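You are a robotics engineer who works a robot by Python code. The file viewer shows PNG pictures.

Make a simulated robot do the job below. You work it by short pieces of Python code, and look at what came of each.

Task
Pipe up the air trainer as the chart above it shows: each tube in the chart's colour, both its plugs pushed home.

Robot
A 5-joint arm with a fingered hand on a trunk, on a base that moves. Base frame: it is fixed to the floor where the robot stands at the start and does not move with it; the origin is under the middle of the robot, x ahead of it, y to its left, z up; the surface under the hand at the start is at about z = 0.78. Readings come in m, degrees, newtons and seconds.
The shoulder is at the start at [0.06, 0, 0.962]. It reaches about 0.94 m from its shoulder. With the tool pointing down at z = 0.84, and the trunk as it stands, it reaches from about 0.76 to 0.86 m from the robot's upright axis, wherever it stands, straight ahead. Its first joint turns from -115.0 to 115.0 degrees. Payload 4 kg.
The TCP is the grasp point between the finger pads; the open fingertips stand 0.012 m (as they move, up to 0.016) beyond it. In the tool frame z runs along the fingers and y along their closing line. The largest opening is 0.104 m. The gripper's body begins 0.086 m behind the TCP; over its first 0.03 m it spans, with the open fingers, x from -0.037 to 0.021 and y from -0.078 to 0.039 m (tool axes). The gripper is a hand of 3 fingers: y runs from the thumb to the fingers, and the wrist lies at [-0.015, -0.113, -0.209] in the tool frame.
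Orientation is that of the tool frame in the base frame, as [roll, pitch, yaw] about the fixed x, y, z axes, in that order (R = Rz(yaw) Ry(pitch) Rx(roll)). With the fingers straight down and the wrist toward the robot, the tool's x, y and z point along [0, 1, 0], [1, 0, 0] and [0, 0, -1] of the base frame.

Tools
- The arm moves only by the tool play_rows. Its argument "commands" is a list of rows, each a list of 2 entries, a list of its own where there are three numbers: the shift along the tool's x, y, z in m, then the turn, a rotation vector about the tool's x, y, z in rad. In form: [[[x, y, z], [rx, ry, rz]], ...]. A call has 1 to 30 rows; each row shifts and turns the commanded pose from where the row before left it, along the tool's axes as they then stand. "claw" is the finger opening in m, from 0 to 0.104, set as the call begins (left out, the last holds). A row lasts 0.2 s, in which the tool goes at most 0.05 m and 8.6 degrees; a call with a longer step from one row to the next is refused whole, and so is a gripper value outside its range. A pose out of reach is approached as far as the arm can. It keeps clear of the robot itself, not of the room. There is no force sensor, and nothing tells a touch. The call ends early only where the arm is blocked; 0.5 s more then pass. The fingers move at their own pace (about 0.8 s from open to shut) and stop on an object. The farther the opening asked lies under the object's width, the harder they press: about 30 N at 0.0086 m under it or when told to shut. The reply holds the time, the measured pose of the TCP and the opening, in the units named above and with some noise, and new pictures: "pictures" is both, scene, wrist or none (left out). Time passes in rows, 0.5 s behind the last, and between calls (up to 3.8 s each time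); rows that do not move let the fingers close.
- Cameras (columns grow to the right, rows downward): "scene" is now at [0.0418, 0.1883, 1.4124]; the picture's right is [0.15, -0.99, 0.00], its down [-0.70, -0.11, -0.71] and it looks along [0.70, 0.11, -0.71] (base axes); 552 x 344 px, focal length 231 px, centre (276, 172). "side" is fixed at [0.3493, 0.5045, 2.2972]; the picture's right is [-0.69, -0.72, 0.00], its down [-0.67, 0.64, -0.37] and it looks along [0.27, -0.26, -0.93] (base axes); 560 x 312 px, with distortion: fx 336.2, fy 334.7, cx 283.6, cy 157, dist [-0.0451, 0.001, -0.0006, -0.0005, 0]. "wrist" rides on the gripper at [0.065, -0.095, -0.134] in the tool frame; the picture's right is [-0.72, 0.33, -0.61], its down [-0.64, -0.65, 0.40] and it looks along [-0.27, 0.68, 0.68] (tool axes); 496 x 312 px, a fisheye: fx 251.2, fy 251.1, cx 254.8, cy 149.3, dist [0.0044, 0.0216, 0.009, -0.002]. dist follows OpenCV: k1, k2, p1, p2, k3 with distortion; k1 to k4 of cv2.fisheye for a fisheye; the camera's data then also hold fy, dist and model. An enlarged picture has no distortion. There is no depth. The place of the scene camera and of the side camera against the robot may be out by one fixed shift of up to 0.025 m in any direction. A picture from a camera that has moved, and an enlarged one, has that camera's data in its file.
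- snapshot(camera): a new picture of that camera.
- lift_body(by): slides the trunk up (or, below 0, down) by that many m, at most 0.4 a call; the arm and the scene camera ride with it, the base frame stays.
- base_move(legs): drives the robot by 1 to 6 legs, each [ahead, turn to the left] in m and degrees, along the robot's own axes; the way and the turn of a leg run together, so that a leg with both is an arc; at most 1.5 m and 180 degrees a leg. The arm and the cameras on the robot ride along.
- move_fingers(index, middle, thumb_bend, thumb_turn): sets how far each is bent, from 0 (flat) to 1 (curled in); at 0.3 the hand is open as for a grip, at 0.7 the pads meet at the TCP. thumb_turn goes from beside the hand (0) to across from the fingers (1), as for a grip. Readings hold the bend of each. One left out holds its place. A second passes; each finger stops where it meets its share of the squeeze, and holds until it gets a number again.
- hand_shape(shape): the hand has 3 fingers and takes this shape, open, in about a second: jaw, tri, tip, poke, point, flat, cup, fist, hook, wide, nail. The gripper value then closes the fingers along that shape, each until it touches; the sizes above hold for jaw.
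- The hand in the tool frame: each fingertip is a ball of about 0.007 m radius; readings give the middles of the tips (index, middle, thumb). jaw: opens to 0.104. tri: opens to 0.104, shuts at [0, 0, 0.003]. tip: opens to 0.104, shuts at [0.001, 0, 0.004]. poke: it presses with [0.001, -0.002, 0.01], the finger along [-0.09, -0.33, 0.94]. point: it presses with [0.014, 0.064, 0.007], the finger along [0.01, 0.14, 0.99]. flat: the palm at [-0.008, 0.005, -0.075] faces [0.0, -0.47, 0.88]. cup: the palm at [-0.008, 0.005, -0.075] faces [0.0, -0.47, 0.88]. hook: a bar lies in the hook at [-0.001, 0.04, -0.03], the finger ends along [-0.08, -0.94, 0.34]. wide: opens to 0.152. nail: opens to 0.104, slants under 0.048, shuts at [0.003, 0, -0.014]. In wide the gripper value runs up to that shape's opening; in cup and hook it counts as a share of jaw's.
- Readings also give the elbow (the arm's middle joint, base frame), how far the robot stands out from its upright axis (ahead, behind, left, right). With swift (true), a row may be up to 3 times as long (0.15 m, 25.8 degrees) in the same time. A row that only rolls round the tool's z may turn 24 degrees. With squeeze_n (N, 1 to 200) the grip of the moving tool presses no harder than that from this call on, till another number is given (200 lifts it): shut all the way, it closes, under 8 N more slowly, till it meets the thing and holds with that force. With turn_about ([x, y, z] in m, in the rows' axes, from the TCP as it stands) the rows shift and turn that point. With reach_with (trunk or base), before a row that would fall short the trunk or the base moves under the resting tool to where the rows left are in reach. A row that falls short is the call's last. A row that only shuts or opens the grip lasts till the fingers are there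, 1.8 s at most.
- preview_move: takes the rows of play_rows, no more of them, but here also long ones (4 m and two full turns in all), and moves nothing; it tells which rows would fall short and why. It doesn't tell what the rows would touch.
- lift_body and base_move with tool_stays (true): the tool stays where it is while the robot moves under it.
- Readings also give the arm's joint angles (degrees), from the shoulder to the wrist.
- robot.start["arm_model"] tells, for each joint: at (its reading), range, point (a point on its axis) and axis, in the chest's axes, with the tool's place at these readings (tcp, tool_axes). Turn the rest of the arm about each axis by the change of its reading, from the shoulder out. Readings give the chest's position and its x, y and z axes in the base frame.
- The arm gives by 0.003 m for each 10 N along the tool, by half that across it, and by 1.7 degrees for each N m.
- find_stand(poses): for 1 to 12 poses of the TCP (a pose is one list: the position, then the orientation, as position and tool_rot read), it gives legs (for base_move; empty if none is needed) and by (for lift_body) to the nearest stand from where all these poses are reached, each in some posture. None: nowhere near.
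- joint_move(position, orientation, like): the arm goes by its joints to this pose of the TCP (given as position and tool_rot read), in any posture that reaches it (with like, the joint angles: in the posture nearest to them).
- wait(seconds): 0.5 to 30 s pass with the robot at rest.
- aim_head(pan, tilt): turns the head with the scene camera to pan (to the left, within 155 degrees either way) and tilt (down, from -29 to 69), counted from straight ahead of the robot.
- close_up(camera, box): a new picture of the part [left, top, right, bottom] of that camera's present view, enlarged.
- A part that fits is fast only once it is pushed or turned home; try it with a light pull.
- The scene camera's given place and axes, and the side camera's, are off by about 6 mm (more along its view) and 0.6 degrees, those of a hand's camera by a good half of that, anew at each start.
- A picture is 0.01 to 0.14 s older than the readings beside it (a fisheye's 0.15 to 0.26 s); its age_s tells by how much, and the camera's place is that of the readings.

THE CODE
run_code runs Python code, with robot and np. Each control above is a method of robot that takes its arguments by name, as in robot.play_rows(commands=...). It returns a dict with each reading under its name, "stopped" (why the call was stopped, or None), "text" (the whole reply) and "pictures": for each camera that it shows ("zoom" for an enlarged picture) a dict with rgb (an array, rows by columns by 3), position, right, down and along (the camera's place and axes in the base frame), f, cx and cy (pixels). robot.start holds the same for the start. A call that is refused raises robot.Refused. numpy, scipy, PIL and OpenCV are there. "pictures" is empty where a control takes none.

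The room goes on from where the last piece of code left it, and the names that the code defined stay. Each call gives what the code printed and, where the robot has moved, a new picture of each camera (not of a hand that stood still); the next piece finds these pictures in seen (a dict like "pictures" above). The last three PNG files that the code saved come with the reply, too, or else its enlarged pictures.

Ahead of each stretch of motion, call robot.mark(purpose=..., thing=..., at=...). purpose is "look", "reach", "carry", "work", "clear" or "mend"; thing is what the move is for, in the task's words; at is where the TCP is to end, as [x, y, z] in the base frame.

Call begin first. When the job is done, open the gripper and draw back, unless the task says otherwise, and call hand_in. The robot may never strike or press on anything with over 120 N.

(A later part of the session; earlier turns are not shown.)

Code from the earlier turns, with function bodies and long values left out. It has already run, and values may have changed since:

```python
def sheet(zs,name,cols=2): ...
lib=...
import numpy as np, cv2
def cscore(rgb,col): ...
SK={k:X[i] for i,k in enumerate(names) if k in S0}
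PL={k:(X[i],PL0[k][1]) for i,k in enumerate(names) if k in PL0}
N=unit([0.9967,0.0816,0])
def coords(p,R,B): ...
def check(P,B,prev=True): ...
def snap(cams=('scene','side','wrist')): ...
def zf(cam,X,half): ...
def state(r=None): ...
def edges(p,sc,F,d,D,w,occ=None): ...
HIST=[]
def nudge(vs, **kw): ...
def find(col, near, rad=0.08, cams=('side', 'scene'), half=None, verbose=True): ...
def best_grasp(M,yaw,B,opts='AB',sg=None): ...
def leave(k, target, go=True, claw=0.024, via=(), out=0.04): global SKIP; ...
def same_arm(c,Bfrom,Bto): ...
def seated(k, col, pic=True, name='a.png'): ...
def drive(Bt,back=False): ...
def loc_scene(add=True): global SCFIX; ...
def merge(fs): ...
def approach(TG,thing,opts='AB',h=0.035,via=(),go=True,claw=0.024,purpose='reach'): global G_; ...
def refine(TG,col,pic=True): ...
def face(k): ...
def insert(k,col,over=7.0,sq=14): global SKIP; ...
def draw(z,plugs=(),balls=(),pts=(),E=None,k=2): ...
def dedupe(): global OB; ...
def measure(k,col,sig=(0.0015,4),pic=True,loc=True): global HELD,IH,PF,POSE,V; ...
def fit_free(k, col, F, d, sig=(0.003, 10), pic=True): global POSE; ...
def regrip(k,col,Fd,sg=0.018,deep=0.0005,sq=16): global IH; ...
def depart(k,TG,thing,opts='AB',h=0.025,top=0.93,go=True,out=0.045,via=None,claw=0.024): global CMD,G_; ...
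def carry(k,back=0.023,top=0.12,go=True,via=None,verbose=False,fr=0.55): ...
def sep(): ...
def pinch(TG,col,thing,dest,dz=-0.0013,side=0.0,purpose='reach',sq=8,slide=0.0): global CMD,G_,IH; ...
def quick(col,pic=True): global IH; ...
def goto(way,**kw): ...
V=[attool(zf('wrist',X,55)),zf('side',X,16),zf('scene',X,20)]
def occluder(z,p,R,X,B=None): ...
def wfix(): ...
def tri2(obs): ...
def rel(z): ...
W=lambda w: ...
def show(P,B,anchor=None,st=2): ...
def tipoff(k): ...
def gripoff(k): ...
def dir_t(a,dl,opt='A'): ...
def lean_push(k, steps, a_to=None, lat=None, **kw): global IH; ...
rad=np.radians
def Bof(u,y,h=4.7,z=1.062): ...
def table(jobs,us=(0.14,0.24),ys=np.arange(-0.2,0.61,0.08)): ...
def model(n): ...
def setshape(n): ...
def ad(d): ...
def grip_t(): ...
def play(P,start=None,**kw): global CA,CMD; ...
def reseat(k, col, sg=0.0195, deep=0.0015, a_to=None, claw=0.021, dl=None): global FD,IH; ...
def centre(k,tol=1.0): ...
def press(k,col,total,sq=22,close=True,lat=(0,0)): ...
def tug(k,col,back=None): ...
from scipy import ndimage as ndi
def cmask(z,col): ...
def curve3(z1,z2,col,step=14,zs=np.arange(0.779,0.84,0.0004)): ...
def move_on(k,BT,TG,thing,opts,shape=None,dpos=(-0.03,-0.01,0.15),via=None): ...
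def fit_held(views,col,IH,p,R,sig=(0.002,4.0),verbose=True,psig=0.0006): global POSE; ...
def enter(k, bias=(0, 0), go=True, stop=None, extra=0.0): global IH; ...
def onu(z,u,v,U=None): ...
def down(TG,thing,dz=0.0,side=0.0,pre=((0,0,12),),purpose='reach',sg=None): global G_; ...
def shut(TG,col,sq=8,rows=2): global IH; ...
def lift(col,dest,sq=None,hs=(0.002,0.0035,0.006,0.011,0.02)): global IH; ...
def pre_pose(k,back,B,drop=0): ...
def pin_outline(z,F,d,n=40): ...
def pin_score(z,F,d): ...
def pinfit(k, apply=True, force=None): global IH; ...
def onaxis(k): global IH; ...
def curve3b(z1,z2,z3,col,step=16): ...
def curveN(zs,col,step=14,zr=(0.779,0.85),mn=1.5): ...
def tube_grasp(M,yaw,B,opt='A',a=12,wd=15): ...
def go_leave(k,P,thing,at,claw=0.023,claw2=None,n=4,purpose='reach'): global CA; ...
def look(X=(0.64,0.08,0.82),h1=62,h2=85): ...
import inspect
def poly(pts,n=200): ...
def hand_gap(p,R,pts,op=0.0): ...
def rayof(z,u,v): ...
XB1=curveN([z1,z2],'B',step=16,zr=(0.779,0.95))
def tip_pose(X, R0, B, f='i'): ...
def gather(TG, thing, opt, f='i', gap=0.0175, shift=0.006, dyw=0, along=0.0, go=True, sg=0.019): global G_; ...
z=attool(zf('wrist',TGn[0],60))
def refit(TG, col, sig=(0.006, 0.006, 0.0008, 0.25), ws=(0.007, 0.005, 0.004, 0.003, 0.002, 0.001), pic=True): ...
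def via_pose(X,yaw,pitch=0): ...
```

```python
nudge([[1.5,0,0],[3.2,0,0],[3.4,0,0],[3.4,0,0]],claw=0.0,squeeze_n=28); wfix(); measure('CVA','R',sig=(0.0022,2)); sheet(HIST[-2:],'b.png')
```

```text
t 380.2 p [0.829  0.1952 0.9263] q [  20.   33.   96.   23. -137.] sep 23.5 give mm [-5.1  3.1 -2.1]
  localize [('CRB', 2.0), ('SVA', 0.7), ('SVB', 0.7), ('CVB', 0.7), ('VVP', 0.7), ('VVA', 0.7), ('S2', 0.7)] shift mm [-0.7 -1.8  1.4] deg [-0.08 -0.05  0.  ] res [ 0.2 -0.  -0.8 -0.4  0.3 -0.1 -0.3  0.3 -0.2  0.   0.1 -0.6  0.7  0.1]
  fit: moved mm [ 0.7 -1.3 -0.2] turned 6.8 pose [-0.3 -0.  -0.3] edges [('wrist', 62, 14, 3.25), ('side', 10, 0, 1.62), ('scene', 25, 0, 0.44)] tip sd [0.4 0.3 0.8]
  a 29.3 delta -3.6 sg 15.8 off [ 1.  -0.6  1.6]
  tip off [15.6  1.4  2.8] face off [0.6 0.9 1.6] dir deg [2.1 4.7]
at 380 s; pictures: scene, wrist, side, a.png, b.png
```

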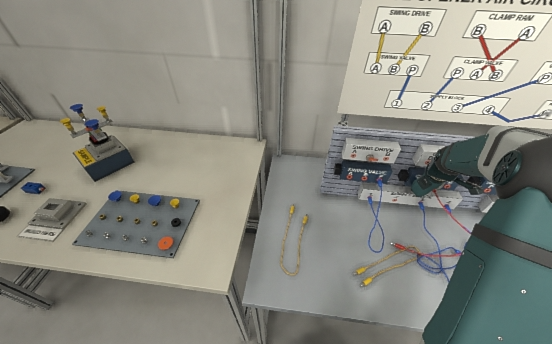

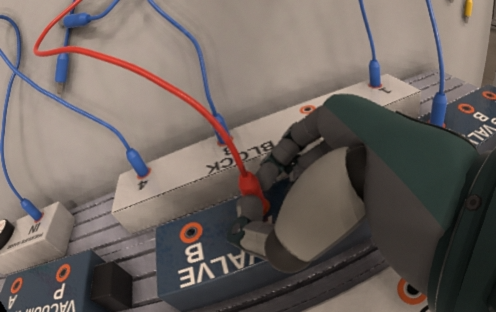

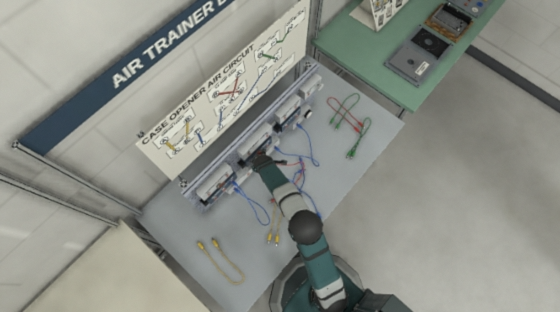

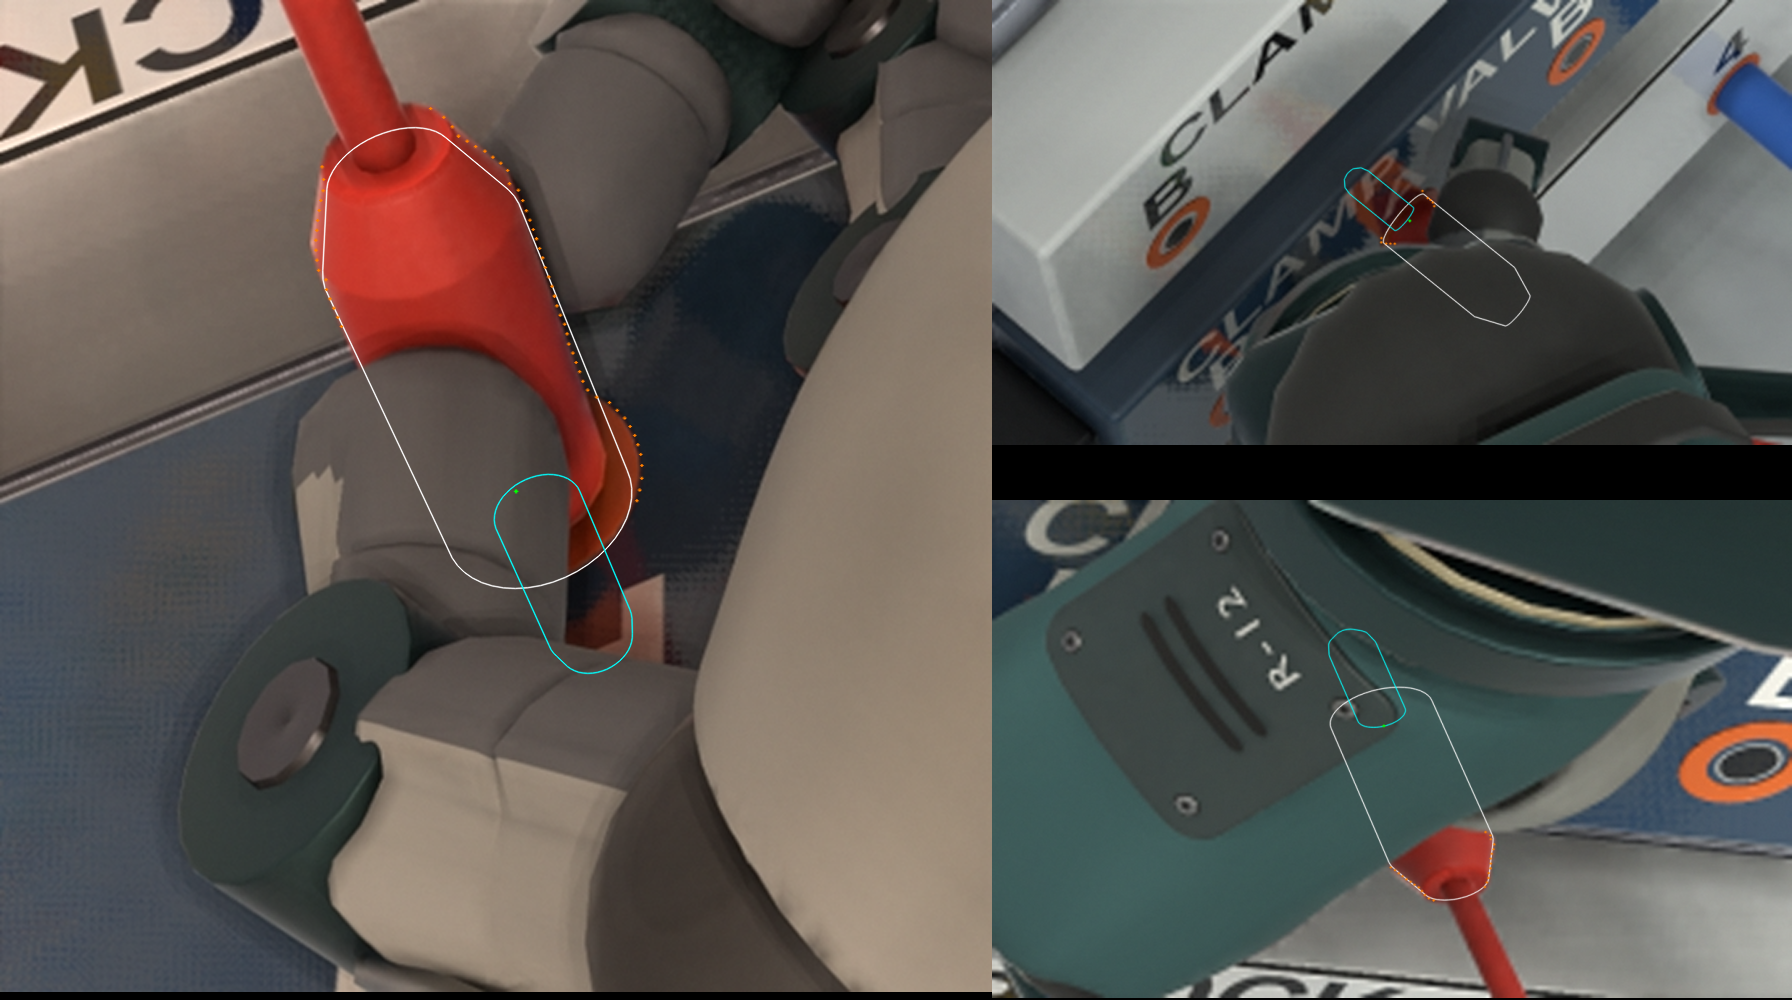

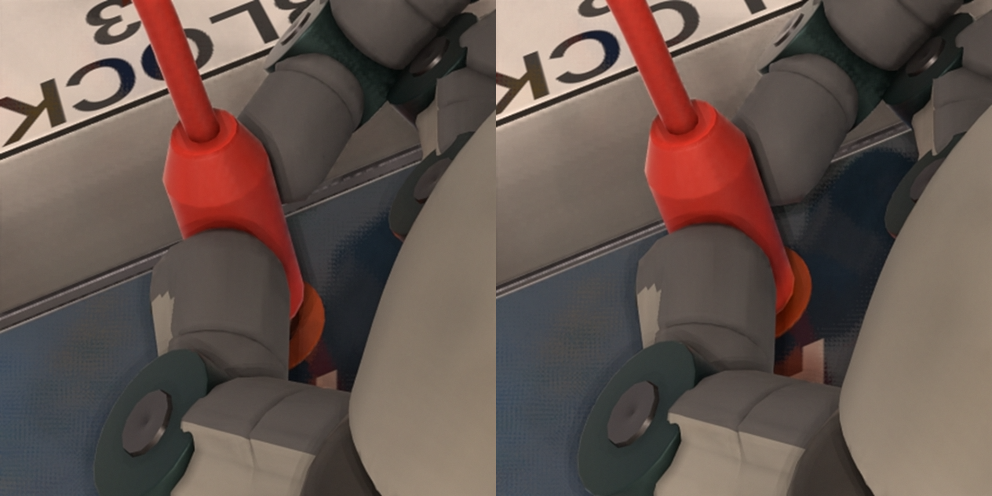

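```python
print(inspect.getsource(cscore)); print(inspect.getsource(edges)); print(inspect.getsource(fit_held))
z=V[0]
for u,v in((400,250),(520,330),(585,470),(620,470),(600,540),(600,600)): print((u,v),z['rgb'][v//2,u//2])
sheet([draw(z,plugs=[(SK['CVA'],N)],k=1) for z in V]+[draw(V[0],k=1)],'a.png',2)
```

```text
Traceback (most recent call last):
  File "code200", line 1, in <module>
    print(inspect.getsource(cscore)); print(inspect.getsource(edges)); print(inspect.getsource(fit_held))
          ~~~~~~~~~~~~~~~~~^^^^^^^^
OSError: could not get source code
at 380 s; pictures: none, as the robot has not moved
```

```python
z=V[0]; sc=cscore(z['rgb'],'R'); print(sc.dtype,sc.shape)
for u,v in((400,250),(520,330),(585,470),(625,470),(600,540),(600,600),(600,250),(200,500),(300,100)): print((u,v),z['rgb'][v//2,u//2],sc[v//2,u//2])
print(lib[:3000] if isinstance(lib,str) else type(lib))
sheet([draw(z,plugs=[(SK['CVA'],N)],k=1) for z in V]+[draw(V[0],k=1)],'a.png',2)
```

```text
float64 (496, 496)
(400, 250) [204  62  50] 1.5239071316172914
(520, 330) [142  37  31] 1.6215232335607408
(585, 470) [144  36  26] 1.690854648586283
(625, 470) [122  47  24] 1.2582268271658246
(600, 540) [122  40  17] 1.4242560324323539
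(600, 600) [57 31 28] 0.6609005232223019
(600, 250) [85 75 71] 0.1373512340250288
(200, 500) [78 78 80] -0.02998900419379759
(300, 100) [133 117 104] 0.15640447468232024

import numpy as np, cv2
from scipy import ndimage as ndi
from scipy.spatial import ConvexHull
from scipy.optimize import least_squares
from scipy.spatial.transform import Rotation as Rot
at 380 s; pictures: a.png
```

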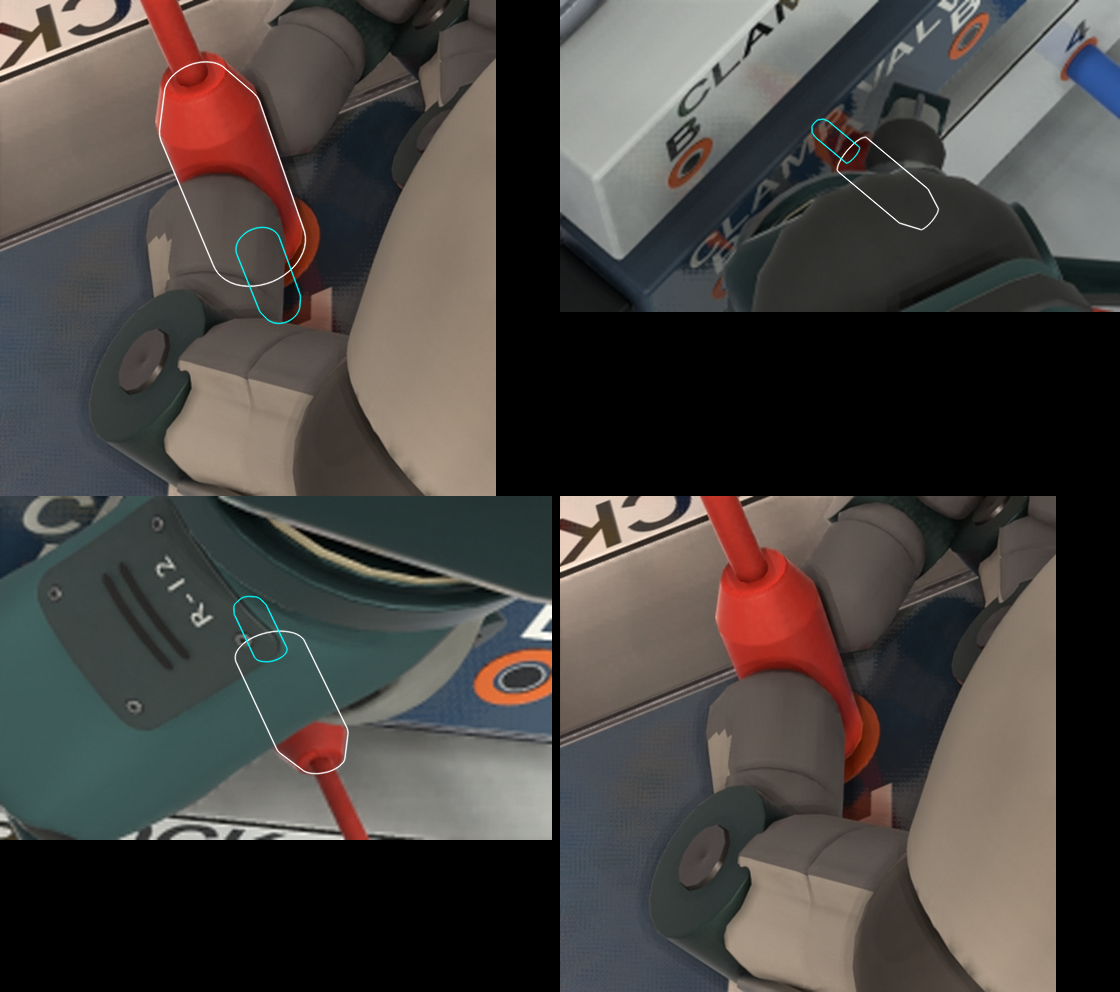

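```python
_cs=cscore
def cscore(rgb,col):
    s=_cs(rgb,col)
    if col!='R': return s
    a=ndi.gaussian_filter(rgb.astype(float),(1.0,1.0,0)); h=(a[...,1]-a[...,2])/np.maximum(a[...,0]-a[...,2],20)
    return np.minimum(np.minimum(s,1.45),np.maximum(0,(0.215-h)/0.075))
p,R,q,B=state(); IH=(R.T@(SK['CVA']-N*0.001-p),R.T@N)
measure('CVA','R',sig=(0.0022,2))
```

```text
localize [('CRB', 2.0), ('SVA', 0.7), ('SVB', 0.7), ('CVB', 0.7), ('VVP', 0.7), ('VVA', 0.7), ('S2', 0.7)] shift mm [-0.7 -1.8  1.4] deg [-0.08 -0.05  0.  ] res [ 0.2 -0.  -0.8 -0.4  0.3 -0.1 -0.3  0.3 -0.2  0.   0.1 -0.5  0.6  0.1]
  fit: moved mm [0.2 0.6 0.1] turned 0.5 pose [0.5 0.3 0.2] edges [('wrist', 68, 7, 0.74), ('side', 24, 0, 0.35), ('scene', 27, 0, 0.77)] tip sd [0.2 0.2 0.6]
  a 34.3 delta -0.8 sg 14.1 off [1.4 0.  2.1]
  tip off [14.7  0.3 -0.3] face off [-0.3  0.4 -0.2] dir deg [-0.2 -0.5]
at 380 s; pictures: a.png
```

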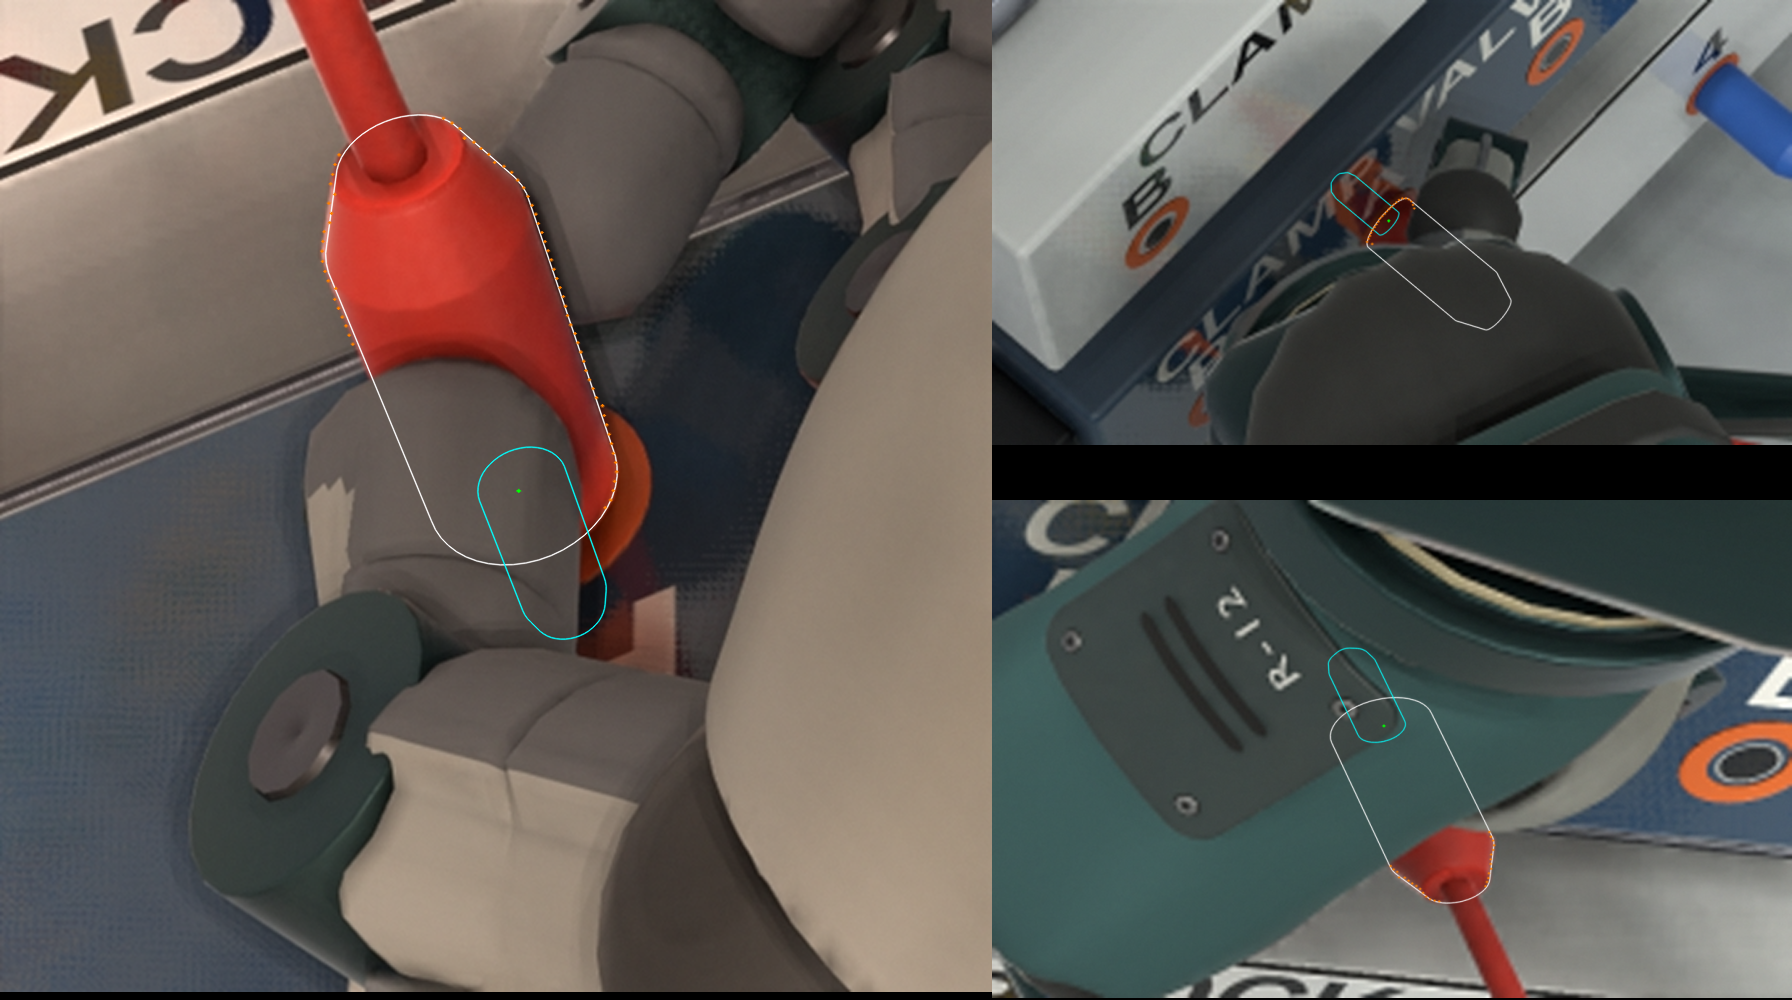

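```python
nudge([[2,0,0]]); measure('CVA','R',sig=(0.0015,2),pic=False); tug('CVA','R',back=12.5)
```

```text
t 380.8 p [0.83   0.1949 0.927 ] q [  20.   33.   96.   23. -137.] sep 22.6 give mm [-6.1  2.7 -1.5]
  localize [('CRB', 2.0), ('SVA', 0.7), ('SVB', 0.7), ('CVB', 0.7), ('VVP', 0.7), ('VVA', 0.7), ('S2', 0.7)] shift mm [-0.4 -1.2  0.9] deg [-0.   -0.01 -0.03] res [ 0.1  0.2 -1.1 -0.5  0.3  0.  -0.3  0.5 -0.3 -0.2  0.2 -0.7  0.9 -0. ]
  fit: moved mm [ 0.7 -0.3 -0.5] turned 0.3 pose [ 0.1  0.4 -0.1] edges [('wrist', 69, 5, 0.78), ('side', 21, 0, 0.36), ('scene', 30, 0, 1.09)] tip sd [0.2 0.2 0.6]
  a 34.2 delta -0.5 sg 14.0 off [1.5 0.2 2.3]
  tip off [14.7  0.4 -0.3] face off [-0.3  0.4 -0.1] dir deg [ 0.  -0.7]
  t 381.9 p [0.8281 0.1939 0.9281] q [  20.   33.   97.   22. -137.] sep 23.7 give mm [ 4.5  1.9 -0.4]
  localize [('CRB', 2.0), ('SVA', 0.7), ('SVB', 0.7), ('CVB', 0.7), ('VVP', 0.7), ('VVA', 0.7), ('S2', 0.7)] shift mm [ 0.3 -1.   0.5] deg [-0.   -0.02  0.  ] res [ 0.1  0.2 -0.6 -0.3  0.  -0.1 -0.4  0.2 -0.1  0.1  0.2 -0.6  1.1  0.1]
  fit: moved mm [-0.6  0.9  1.5] turned 1.9 pose [0.2 0.2 0.1] edges [('wrist', 69, 7, 0.61), ('side', 15, 1, 0.56), ('scene', 26, 0, 0.53)] tip sd [0.3 0.2 0.5]
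  a 32.6 delta 0.5 sg 14.6 off [ 1.9 -0.6  2.9]
  tip off [14.9  0.7 -0.6] face off [-0.   0.1 -0.6] dir deg [ 2.  -0.3]
  holds CVA
at 382 s; pictures: scene, wrist, side, 2138_zoom.png, 2139_zoom.png, 2140_zoom.png
```

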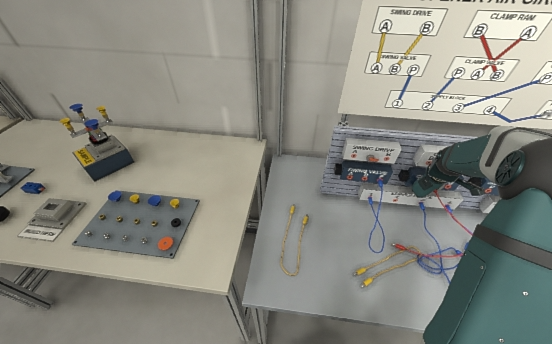

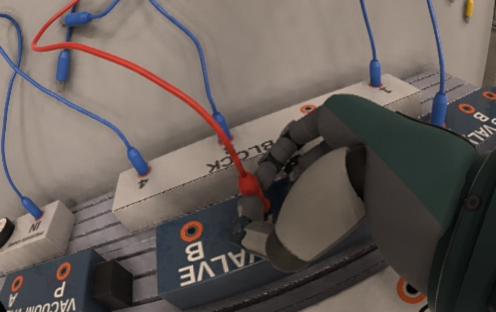

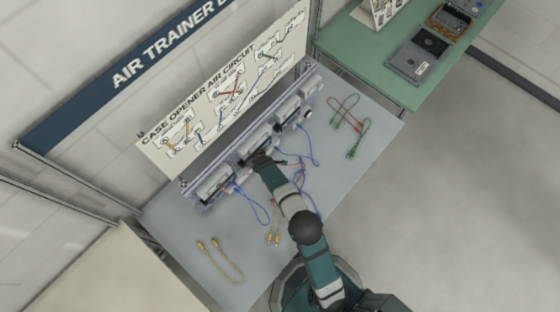

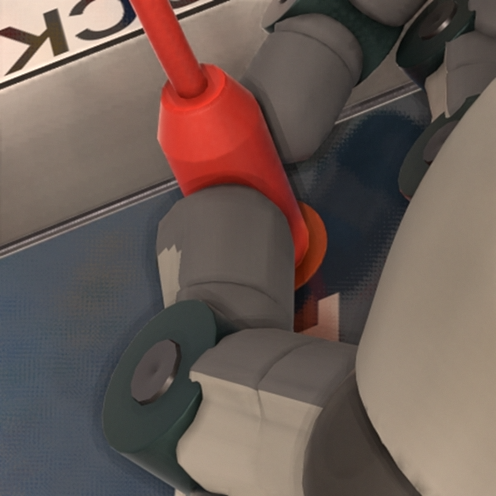

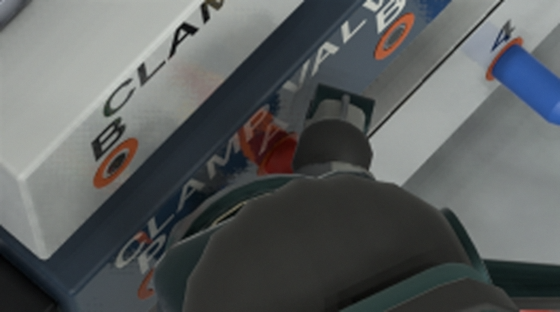

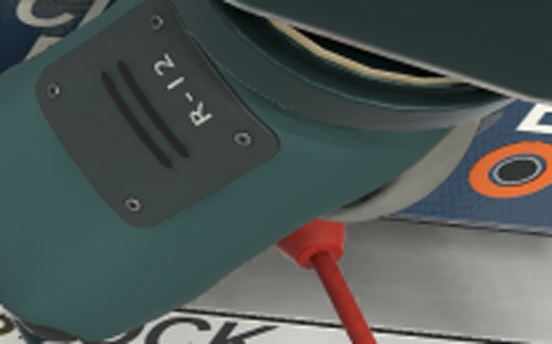

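```python
snap(('side','scene'))
print('R1a'); fs=find('R',np.array([0.665,0.285,0.788]),0.04); PL['R1a']=merge(fs)
print('Y1'); fs=find('Y',np.array([0.54,0.39,0.788]),0.06,cams=('scene',))
fs=sorted(fs,key=lambda f:f[0][0]); PL['Y1f']=fs[0][:2]; PL['Y1r']=fs[-1][:2]
table([('R1a','CRA'),('Y1f','SVB'),('Y1r','SVB'),('Y2b','SVB')],us=(0.14,0.22),ys=np.arange(-0.1,0.61,0.07))
sheet([draw(zf('scene',np.array([0.62,0.28,0.80]),60),k=2)],'a.png',1)
```

```text
R1a
  found R side [0.6709 0.2858 0.788 ] yaw -106.1 good edges 48
  found R scene [0.6673 0.2705 0.788 ] yaw 77.1 good edges 91
Y1
  found Y scene [0.5582 0.4019 0.788 ] yaw 125.7 good edges 96
  found Y scene [0.5302 0.3835 0.788 ] yaw 132.3 good edges 96
                  -0.10   -0.03    0.04    0.11    0.18    0.25    0.32    0.39    0.46    0.53    0.60
R1a  CRA  u=0.14  B13/0      .       .       .       .       .       .       .       .       .       .   
R1a  CRA  u=0.22  B 8/0   B14/0      .       .       .       .       .       .       .       .       .   
Y1f  SVB  u=0.14  B12/99     .       .       .    A 9/0   A 3/0   A 0/0   A 1/0   A 6/0   A14/0      .   
Y1f  SVB  u=0.22  B 6/1   B10/0      .       .    A15/0   A 5/0   A 0/0   A 2/0   A 9/0      .       .   
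Y1r  SVB  u=0.14  B 7/99  B12/0      .       .       .    A 7/0   A 2/0   A 2/0   A 7/0   A 7/0   A12/0  
Y1r  SVB  u=0.22  B 3/0   B 6/0   B11/0      .       .    A11/0   A 3/0   A 2/0   A 7/0   A 9/0      .   
Y2b  SVB  u=0.14     .    A 1/0   A 0/0   A 0/0   A 1/0   A 2/0   A 4/0   A 9/0   A14/0      .       .   
Y2b  SVB  u=0.22  A 3/0   A 2/0   A 1/0   A 0/0   A 0/0   A 1/0   A 3/0   A 6/0   A12/0      .       .
at 382 s; pictures: a.png
```

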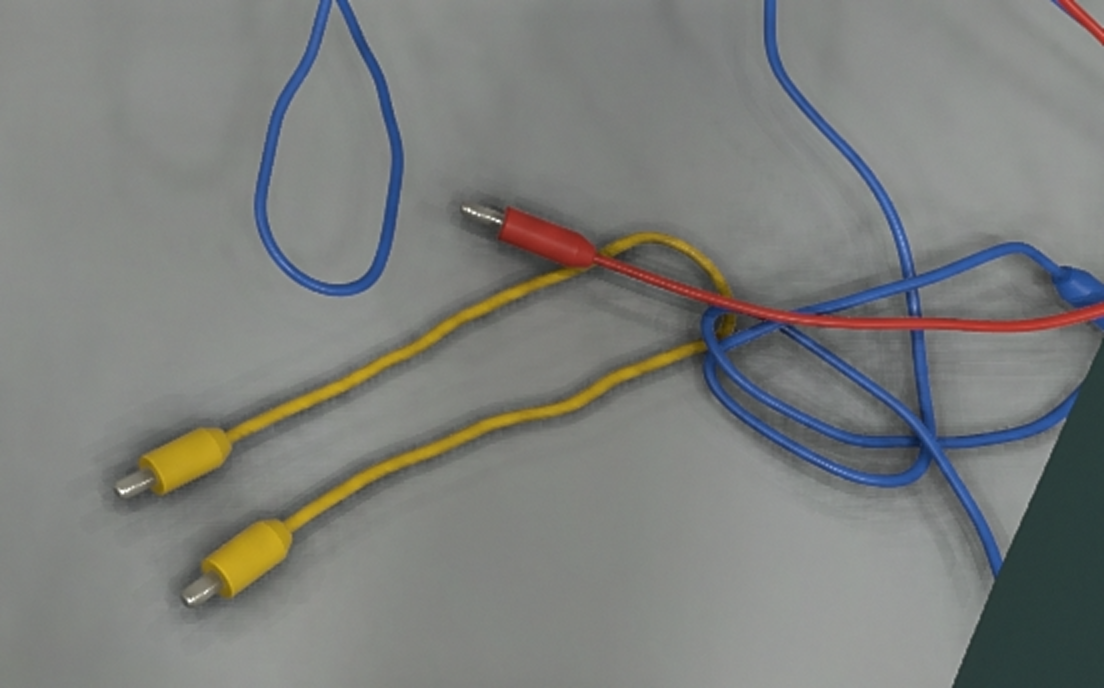

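```python
PL['R1a']=(np.array([0.6673,0.2705,0.788]),rad(77.1))
print('G1'); fs=find('G',np.array([0.578,-0.155,0.788]),0.04,cams=('side',)); fs=sorted(fs,key=lambda f:f[0][0]); PL['G1f']=fs[0][:2]; PL['G1r']=fs[-1][:2]
print('G2'); fs=find('G',np.array([0.74,-0.22,0.788]),0.05,cams=('side',)); fs=sorted(fs,key=lambda f:f[0][0]); PL['G2f']=fs[0][:2]; PL['G2r']=fs[-1][:2]
print('R2'); fs=find('R',np.array([0.647,-0.29,0.788]),0.05,cams=('side',)); fs=sorted(fs,key=lambda f:f[0][1]); PL['R2r']=fs[0][:2]; PL['R2l']=fs[-1][:2]
table([('R1a','CRA'),('Y2b','SVB'),('Y2a','SDB'),('G1f','VVA'),('G1r','VVA'),('G2f','VPV'),('G2r','VPV'),('R2l','CVB'),('R2r','CVB')],us=(0.17,0.24),ys=np.arange(-0.26,0.2,0.05))
```

```text
G1
  found G side [ 0.5835 -0.1488  0.788 ] yaw 101.5 good edges 96
  found G side [ 0.5689 -0.1619  0.788 ] yaw 108.6 good edges 95
G2
  found G side [ 0.7634 -0.2195  0.788 ] yaw 105.3 good edges 98
  found G side [ 0.7224 -0.2167  0.788 ] yaw 107.1 good edges 100
R2
  found R side [ 0.6489 -0.3073  0.788 ] yaw 177.2 good edges 76
  found R side [ 0.6464 -0.2707  0.788 ] yaw 174.7 good edges 95
                  -0.26   -0.21   -0.16   -0.11   -0.06   -0.01    0.04    0.09    0.14    0.19
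R1a  CRA  u=0.17  B10/0   B 8/0   B 5/0   B 3/0   B 2/0   B 0/0   B 0/0   B 1/0   B 3/0   B 6/0  
R1a  CRA  u=0.24  B14/0   B11/0   B 9/0   B 6/0   B 3/0   B 2/0   B 2/0      .       .       .   
Y2b  SVB  u=0.17     .       .       .       .    A 1/0   A 1/0   A 0/0   A 0/0   A 0/0   A 0/0  
Y2b  SVB  u=0.24     .       .       .    A 4/0   A 3/0   A 2/0   A 1/0   A 1/0   A 0/0   A 0/0  
Y2a  SDB  u=0.17     .       .       .       .       .    A 0/0   A 0/0   A 0/0   A 0/0   A 1/0  
Y2a  SDB  u=0.24     .       .       .       .    A 1/0   A 1/0   A 0/0   A 0/0   A 0/0   A 0/0  
G1f  VVA  u=0.17     .    A10/0   A 4/0   A 1/0   A 0/0   A 1/0   A 3/0   A 6/0   A10/0      .   
G1f  VVA  u=0.24     .    A11/0   A 3/0   A 0/0   A 1/0   A 3/0   A 7/0   A11/0      .       .   
G1r  VVA  u=0.17     .       .    A10/0   A 5/0   A 1/0   A 0/0   A 0/0   A 2/0   A 4/0   A 7/0  
G1r  VVA  u=0.24     .       .    A10/0   A 3/0   A 0/0   A 0/0   A 2/0   A 4/0   A 7/0   A10/0  
G2f  VPV  u=0.17     .       .       .    A13/0   A 7/0      .       .       .       .       .   
G2f  VPV  u=0.24     .       .       .    A10/0   A 2/0   A 1/0   A 3/0      .       .       .   
G2r  VPV  u=0.17     .       .       .       .       .       .       .       .       .       .   
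G2r  VPV  u=0.24     .       .       .       .    A10/0   A 8/0      .       .       .       .   
R2l  CVB  u=0.17     .       .       .       .       .       .       .       .       .       .   
R2l  CVB  u=0.24     .       .       .       .       .    B10/0   B 7/0      .       .       .   
R2r  CVB  u=0.17     .       .       .       .       .       .       .       .       .       .   
R2r  CVB  u=0.24     .       .       .    B15/0   B10/0   B 6/0   B 6/0      .       .       .
at 382 s; pictures: 2148_zoom.png, 2149_zoom.png, 2150_zoom.png
```

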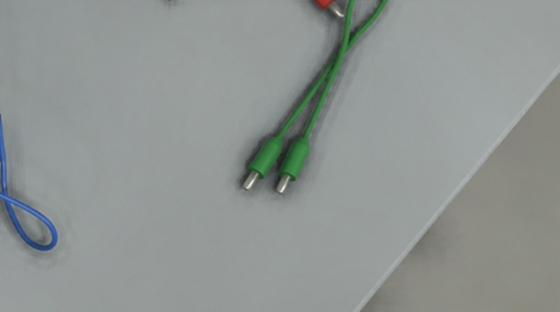

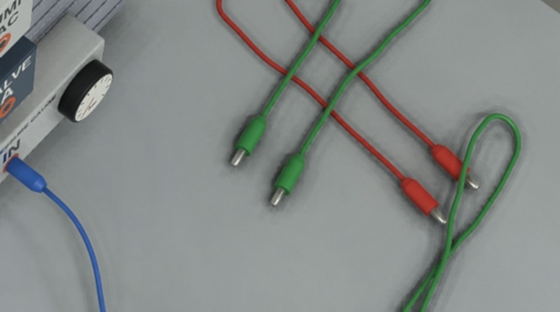

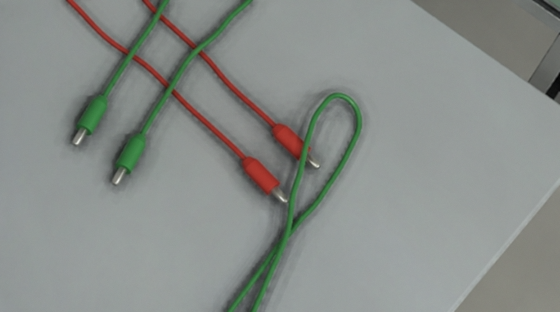

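```python
BT=Bof(0.235,0.0); TG=PL['R1a']; p,R,q,B=state(); g=best_grasp(*TG,BT,'B'); print(g[:3],np.degrees(g[5]).round(0))
cg=coords(g[3],g[4],BT); ct=same_arm(cg+[0.02,-0.06,0.21,rad(-12),0],BT,B); print(ct[:3],np.degrees(ct[3:]))
c0=coords(p,R,B); m2=W([0.745,0.27,1.02,142,-110]); m3=W([0.70,0.45,1.03,132,-30])
P=leave('CVA',ct,go=False,via=[m2,m3],out=0.045); show(P,B,st=3); print([round(hand_gap(*x,XB1[6:28])[0],3) for x in P])
```

```text
(np.float64(1.6066591373684356), 'B', array([35.9242,  0.5843,  5.908 ])) [-27.  41. 139. -50.  51.]
[0.6263 0.6121 0.985 ] [118.7551  50.761 ]
rows 25 min table 0.117 panel 0.001 far 0.000 qmin [ -19.   -6.   97.  -33. -137.] qmax [ 20.  33. 151.  22.  51.]
would fall short: row 23, 24, 25 (row 23: joint 3 at its end (1 is at the shoulder); short by 0.022 m and 8.0 degrees; no clear posture reaches the last pose from here; with reach_with the robot looks for a place from which the rows are in reach)
[0.829 0.193 0.929] [  20.   33.   97.   22. -137.] [0.117 0.001] head 7 pitch -0 
[0.768 0.239 0.983] [  18.   17.  113.   19. -130.] [0.172 0.054] head 3 pitch 4 
[0.74  0.283 1.022] [  14.    7.  121.   13. -104.] [0.221 0.065] head -16 pitch 13 
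[0.723 0.347 1.027] [  8.   2. 126.  10. -76.] [0.239 0.049] head -36 pitch 11 
[0.71  0.411 1.03 ] [  2.  -1. 128.   7. -48.] [0.254 0.056] head -51 pitch -1 
[0.693 0.47  1.029] [ -3.  -4. 133.   2. -21.] [0.25  0.069] head -63 pitch -16 
[0.671 0.525 1.019] [ -8.  -6. 139.  -7.   6.] [0.236 0.086] head -70 pitch -36 
[0.646 0.577 1.001] [-14.  -4. 147. -21.  33.] [0.217 0.113] head -74 pitch -57 
[0.626 0.612 0.985] [-19.   0. 151. -33.  51.] [0.203 0.136] head -74 pitch -73 
[0.626 0.612 0.985] [-19.   0. 151. -33.  51.] [0.203 0.136] head -74 pitch -73 
[np.float64(0.087), np.float64(0.078), np.float64(0.069), np.float64(0.067), np.float64(0.071), np.float64(0.078), np.float64(0.081), np.float64(0.087), np.float64(0.091), np.float64(0.098), np.float64(0.104), np.float64(0.113), np.float64(0.122), np.float64(0.13), np.float64(0.141), np.float64(0.154), np.float64(0.166), np.float64(0.18), np.float64(0.189), np.float64(0.194), np.float64(0.2), np.float64(0.207), np.float64(0.213), np.float64(0.213), np.float64(0.211)]
at 382 s; pictures: scene, wrist, side
```

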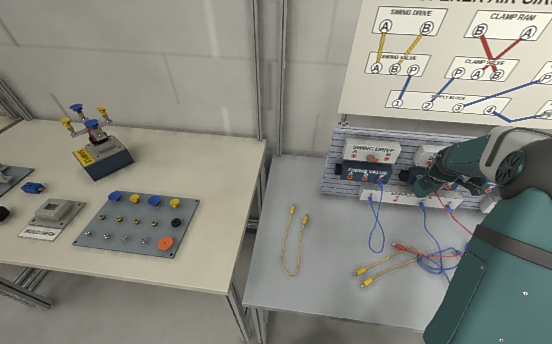

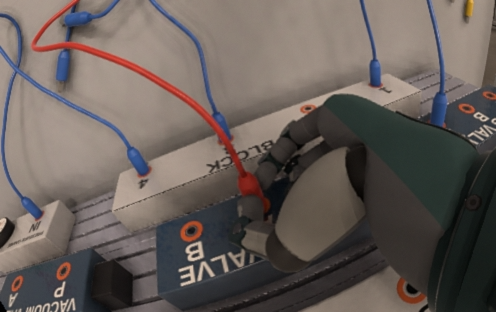

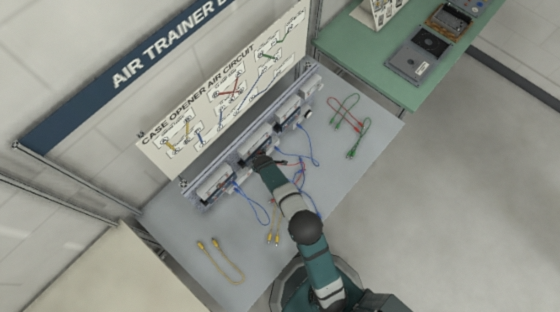

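```python
ct=W([0.645,0.50,1.0,147,15]); m2=W([0.735,0.275,1.015,146,-105])
P=leave('CVA',ct,go=False,via=[m2],out=0.045)
if check(P,B):
    go_leave('CVA',P,'second red plug',g[3],claw=0.023)
    drive(BT); loc_scene(); seated('CVA','R',name='c.png'); snap(); sheet([draw(zf('side',np.array([0.64,0.2,0.82]),62),k=2)],'a.png',1); sheet([draw(zf('scene',np.array([0.64,0.2,0.82]),85),k=2)],'b.png',1)
```

```text
rows 21 min table 0.117 panel 0.001 far 0.000 qmin [  -5.   -4.   97.   19. -137.] qmax [ 20.  33. 131.  22.  15.]
every row is in reach
rows 21 min table 0.117 panel 0.001 far 0.000 qmin [  -5.   -4.   97.   19. -137.] qmax [ 20.  33. 131.  22.  15.]
every row is in reach
  t 387.8 p [0.6464 0.5026 0.9968] q [ -6.  -3. 131.  19.  15.] sep 39.1 give mm [ 1.6  2.5 -3.2]
legs [[0.0, -84.412], [0.415, 0.0], [0.0, 85.741]]
t 397.6 stop None p [0.7025 0.0994 0.9977] w 0.0233 q [ -5.6  -2.7 131.1  18.8  15. ] tips [0.0021, 0.0185, -0.013] [0.002, -0.0205, -0.0153] bend [0.71, 0.93, 0.5, 1.0]
base [0.2302, -0.0076, 4.9] [0.2305, -0.0058, 1.0618] 4.927798895764655
  scene fix [ 0.1 -0.   0.1 -0.1  0.1 -0.3] 9 rms 0.13
  seated CVA [('side', [-0.5, -0.4], 79), ('scene', [-0.7, -0.7], 48)]
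at 398 s; pictures: scene, wrist, side, a.png, b.png
```

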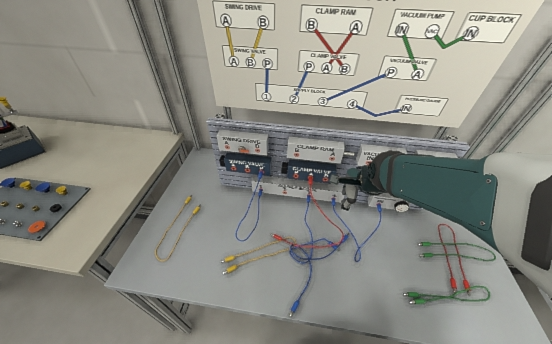

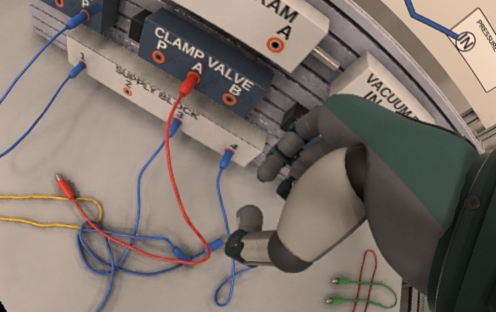

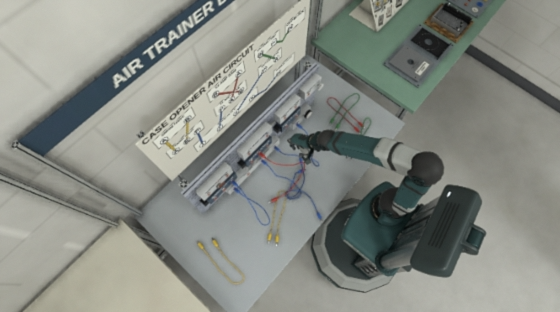

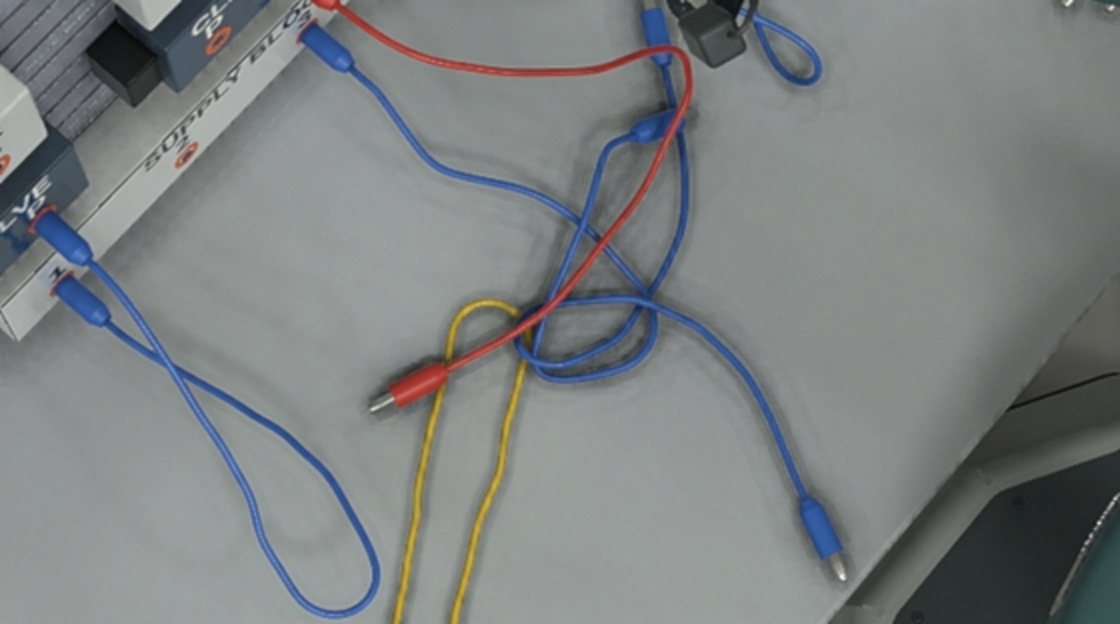

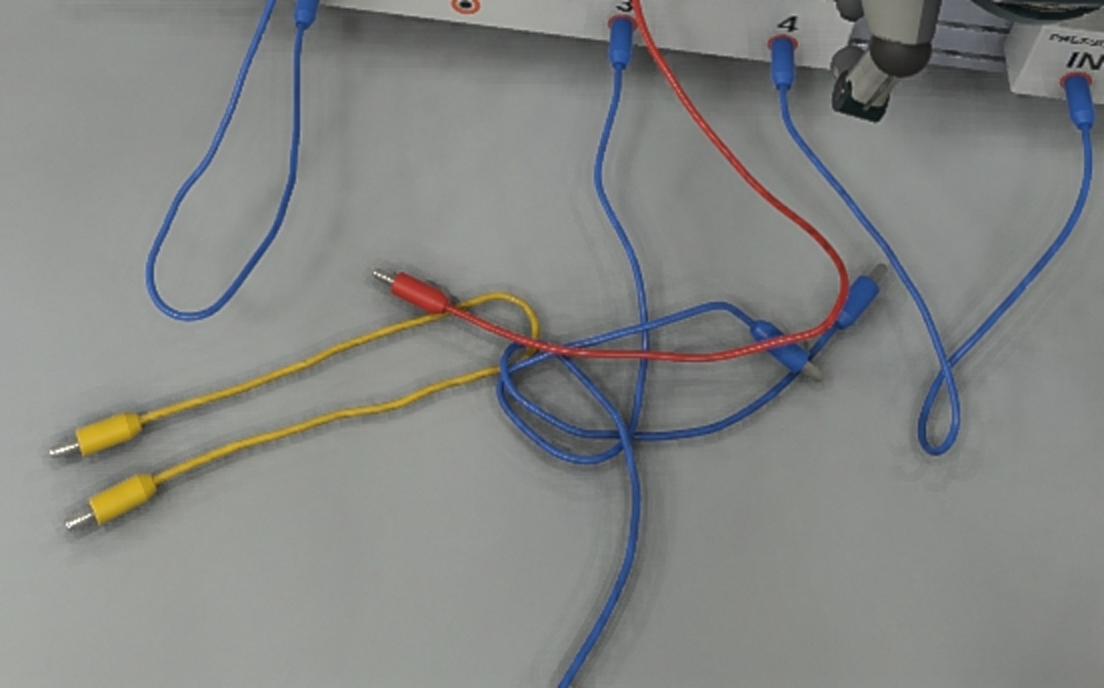

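```python
TG=merge(find('R',np.array([0.667,0.27,0.788]),0.03)); p,R,q,B=state()
z1=zf('side',np.array([0.70,0.15,0.85]),45); z2=zf('scene',np.array([0.70,0.15,0.85]),60); XR1=curveN([z1,z2],'R',step=14,zr=(0.779,0.95)); print(XR1.round(3).tolist())
G_=best_grasp(*TG,B,'B'); print(G_[:3],np.degrees(G_[5]).round(0)); cg=coords(G_[3],G_[4],B); print(cg[:3],np.degrees(cg[3:]))
print('gap to red',hand_gap(G_[3],G_[4],XR1[XR1[:,1]<0.24]),'gap to B1',hand_gap(G_[3],G_[4],XB1[6:28]))
P=approach(TG,'second red plug','B',h=0.03,via=[W([0.685,0.21,0.96,143,35]),cg+[0,0,0.08,0.05,0]],go=False)
print([round(hand_gap(*x,XR1[XR1[:,1]<0.24])[0],3) for x in P])
```

```text
found R side [0.6668 0.2708 0.788 ] yaw 74.3 good edges 91
  found R scene [0.667  0.2711 0.788 ] yaw 75.5 good edges 79
[[0.836, 0.161, 0.796], [0.798, 0.173, 0.86], [0.768, 0.184, 0.919], [0.75, 0.183, 0.939], [0.666, 0.259, 0.788], [0.741, 0.171, 0.924], [0.66, 0.25, 0.791], [0.734, 0.164, 0.919], [0.655, 0.233, 0.795], [0.727, 0.157, 0.917], [0.651, 0.218, 0.796], [0.72, 0.148, 0.911], [0.648, 0.208, 0.799], [0.712, 0.137, 0.907], [0.647, 0.188, 0.801], [0.703, 0.123, 0.899], [0.649, 0.17, 0.803], [0.652, 0.154, 0.805], [0.661, 0.108, 0.812], [0.665, 0.096, 0.817], [0.672, 0.076, 0.825], [0.676, 0.069, 0.834]]
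(np.float64(2.0474397154523993), 'B', array([36.7602,  0.7733,  7.8258])) [-27.  42. 138. -50.  52.]
[0.6667 0.274  0.775 ] [130.3821  51.7769]
gap to red (np.float64(0.007973623258917137), 8) gap to B1 (np.float64(0.0837400194716279), 1)
  grasp B 2.0 [36.8  0.8  7.8] [-27.  42. 138. -50.  52.] [0.    0.078]
rows 9 min table 0.030 panel 0.053 far 0.000 qmin [-27.  -3. 131. -45.  18.] qmax [ -8.  36. 141.  18.  52.]
every row is in reach
[np.float64(0.091), np.float64(0.066), np.float64(0.046), np.float64(0.037), np.float64(0.037), np.float64(0.043), np.float64(0.052), np.float64(0.036), np.float64(0.023)]
at 398 s; pictures: scene, wrist, side, 2187_zoom.png, 2188_zoom.png, 2189_zoom.png
```

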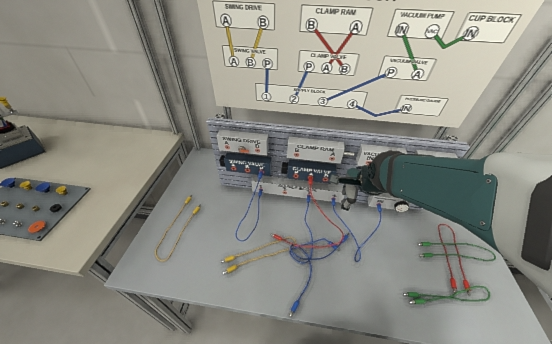

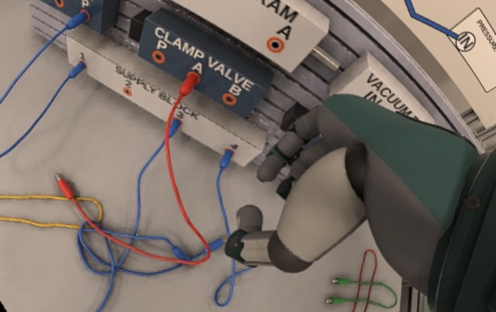

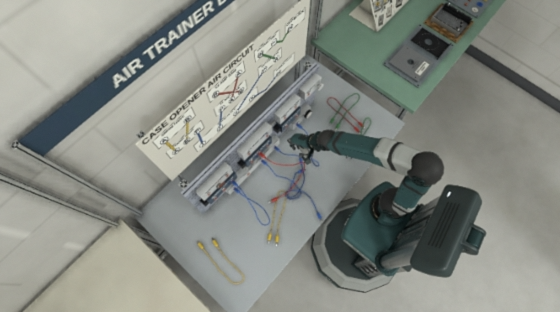

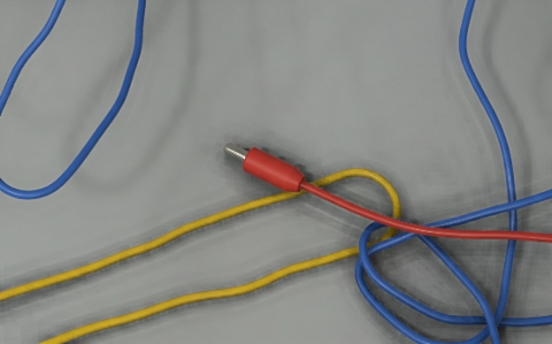

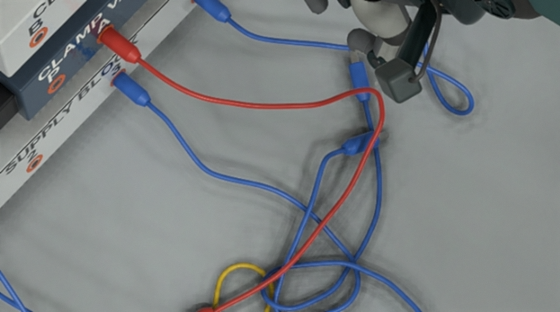

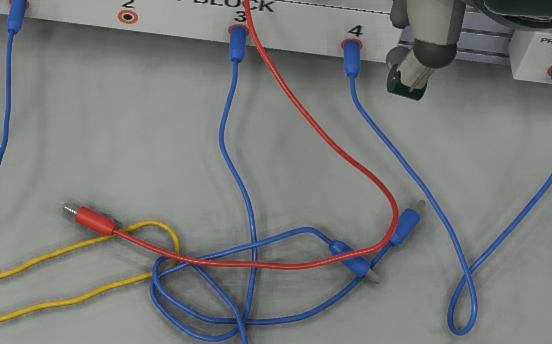

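```python
P=approach(TG,'second red plug','B',h=0.03,via=[W([0.685,0.21,0.96,143,35]),cg+[0,0,0.08,0.05,0]],claw=0.024)
TG=refine(TG,'R')
```

```text
grasp B 2.0 [36.8  0.8  7.8] [-27.  42. 138. -50.  52.] [0.    0.078]
rows 9 min table 0.030 panel 0.053 far 0.000 qmin [-27.  -3. 131. -45.  18.] qmax [ -8.  36. 141.  18.  52.]
every row is in reach
  t 399.8 p [0.6687 0.2741 0.8035] q [-27.  36. 140. -45.  52.] sep 39.1 give mm [ 2.1 -0.1 -1.5]
  refine mm [-1.7 -0.  -0.7] deg 0.4 edges 36 res 0.31
at 400 s; pictures: scene, wrist, side, a.png
```

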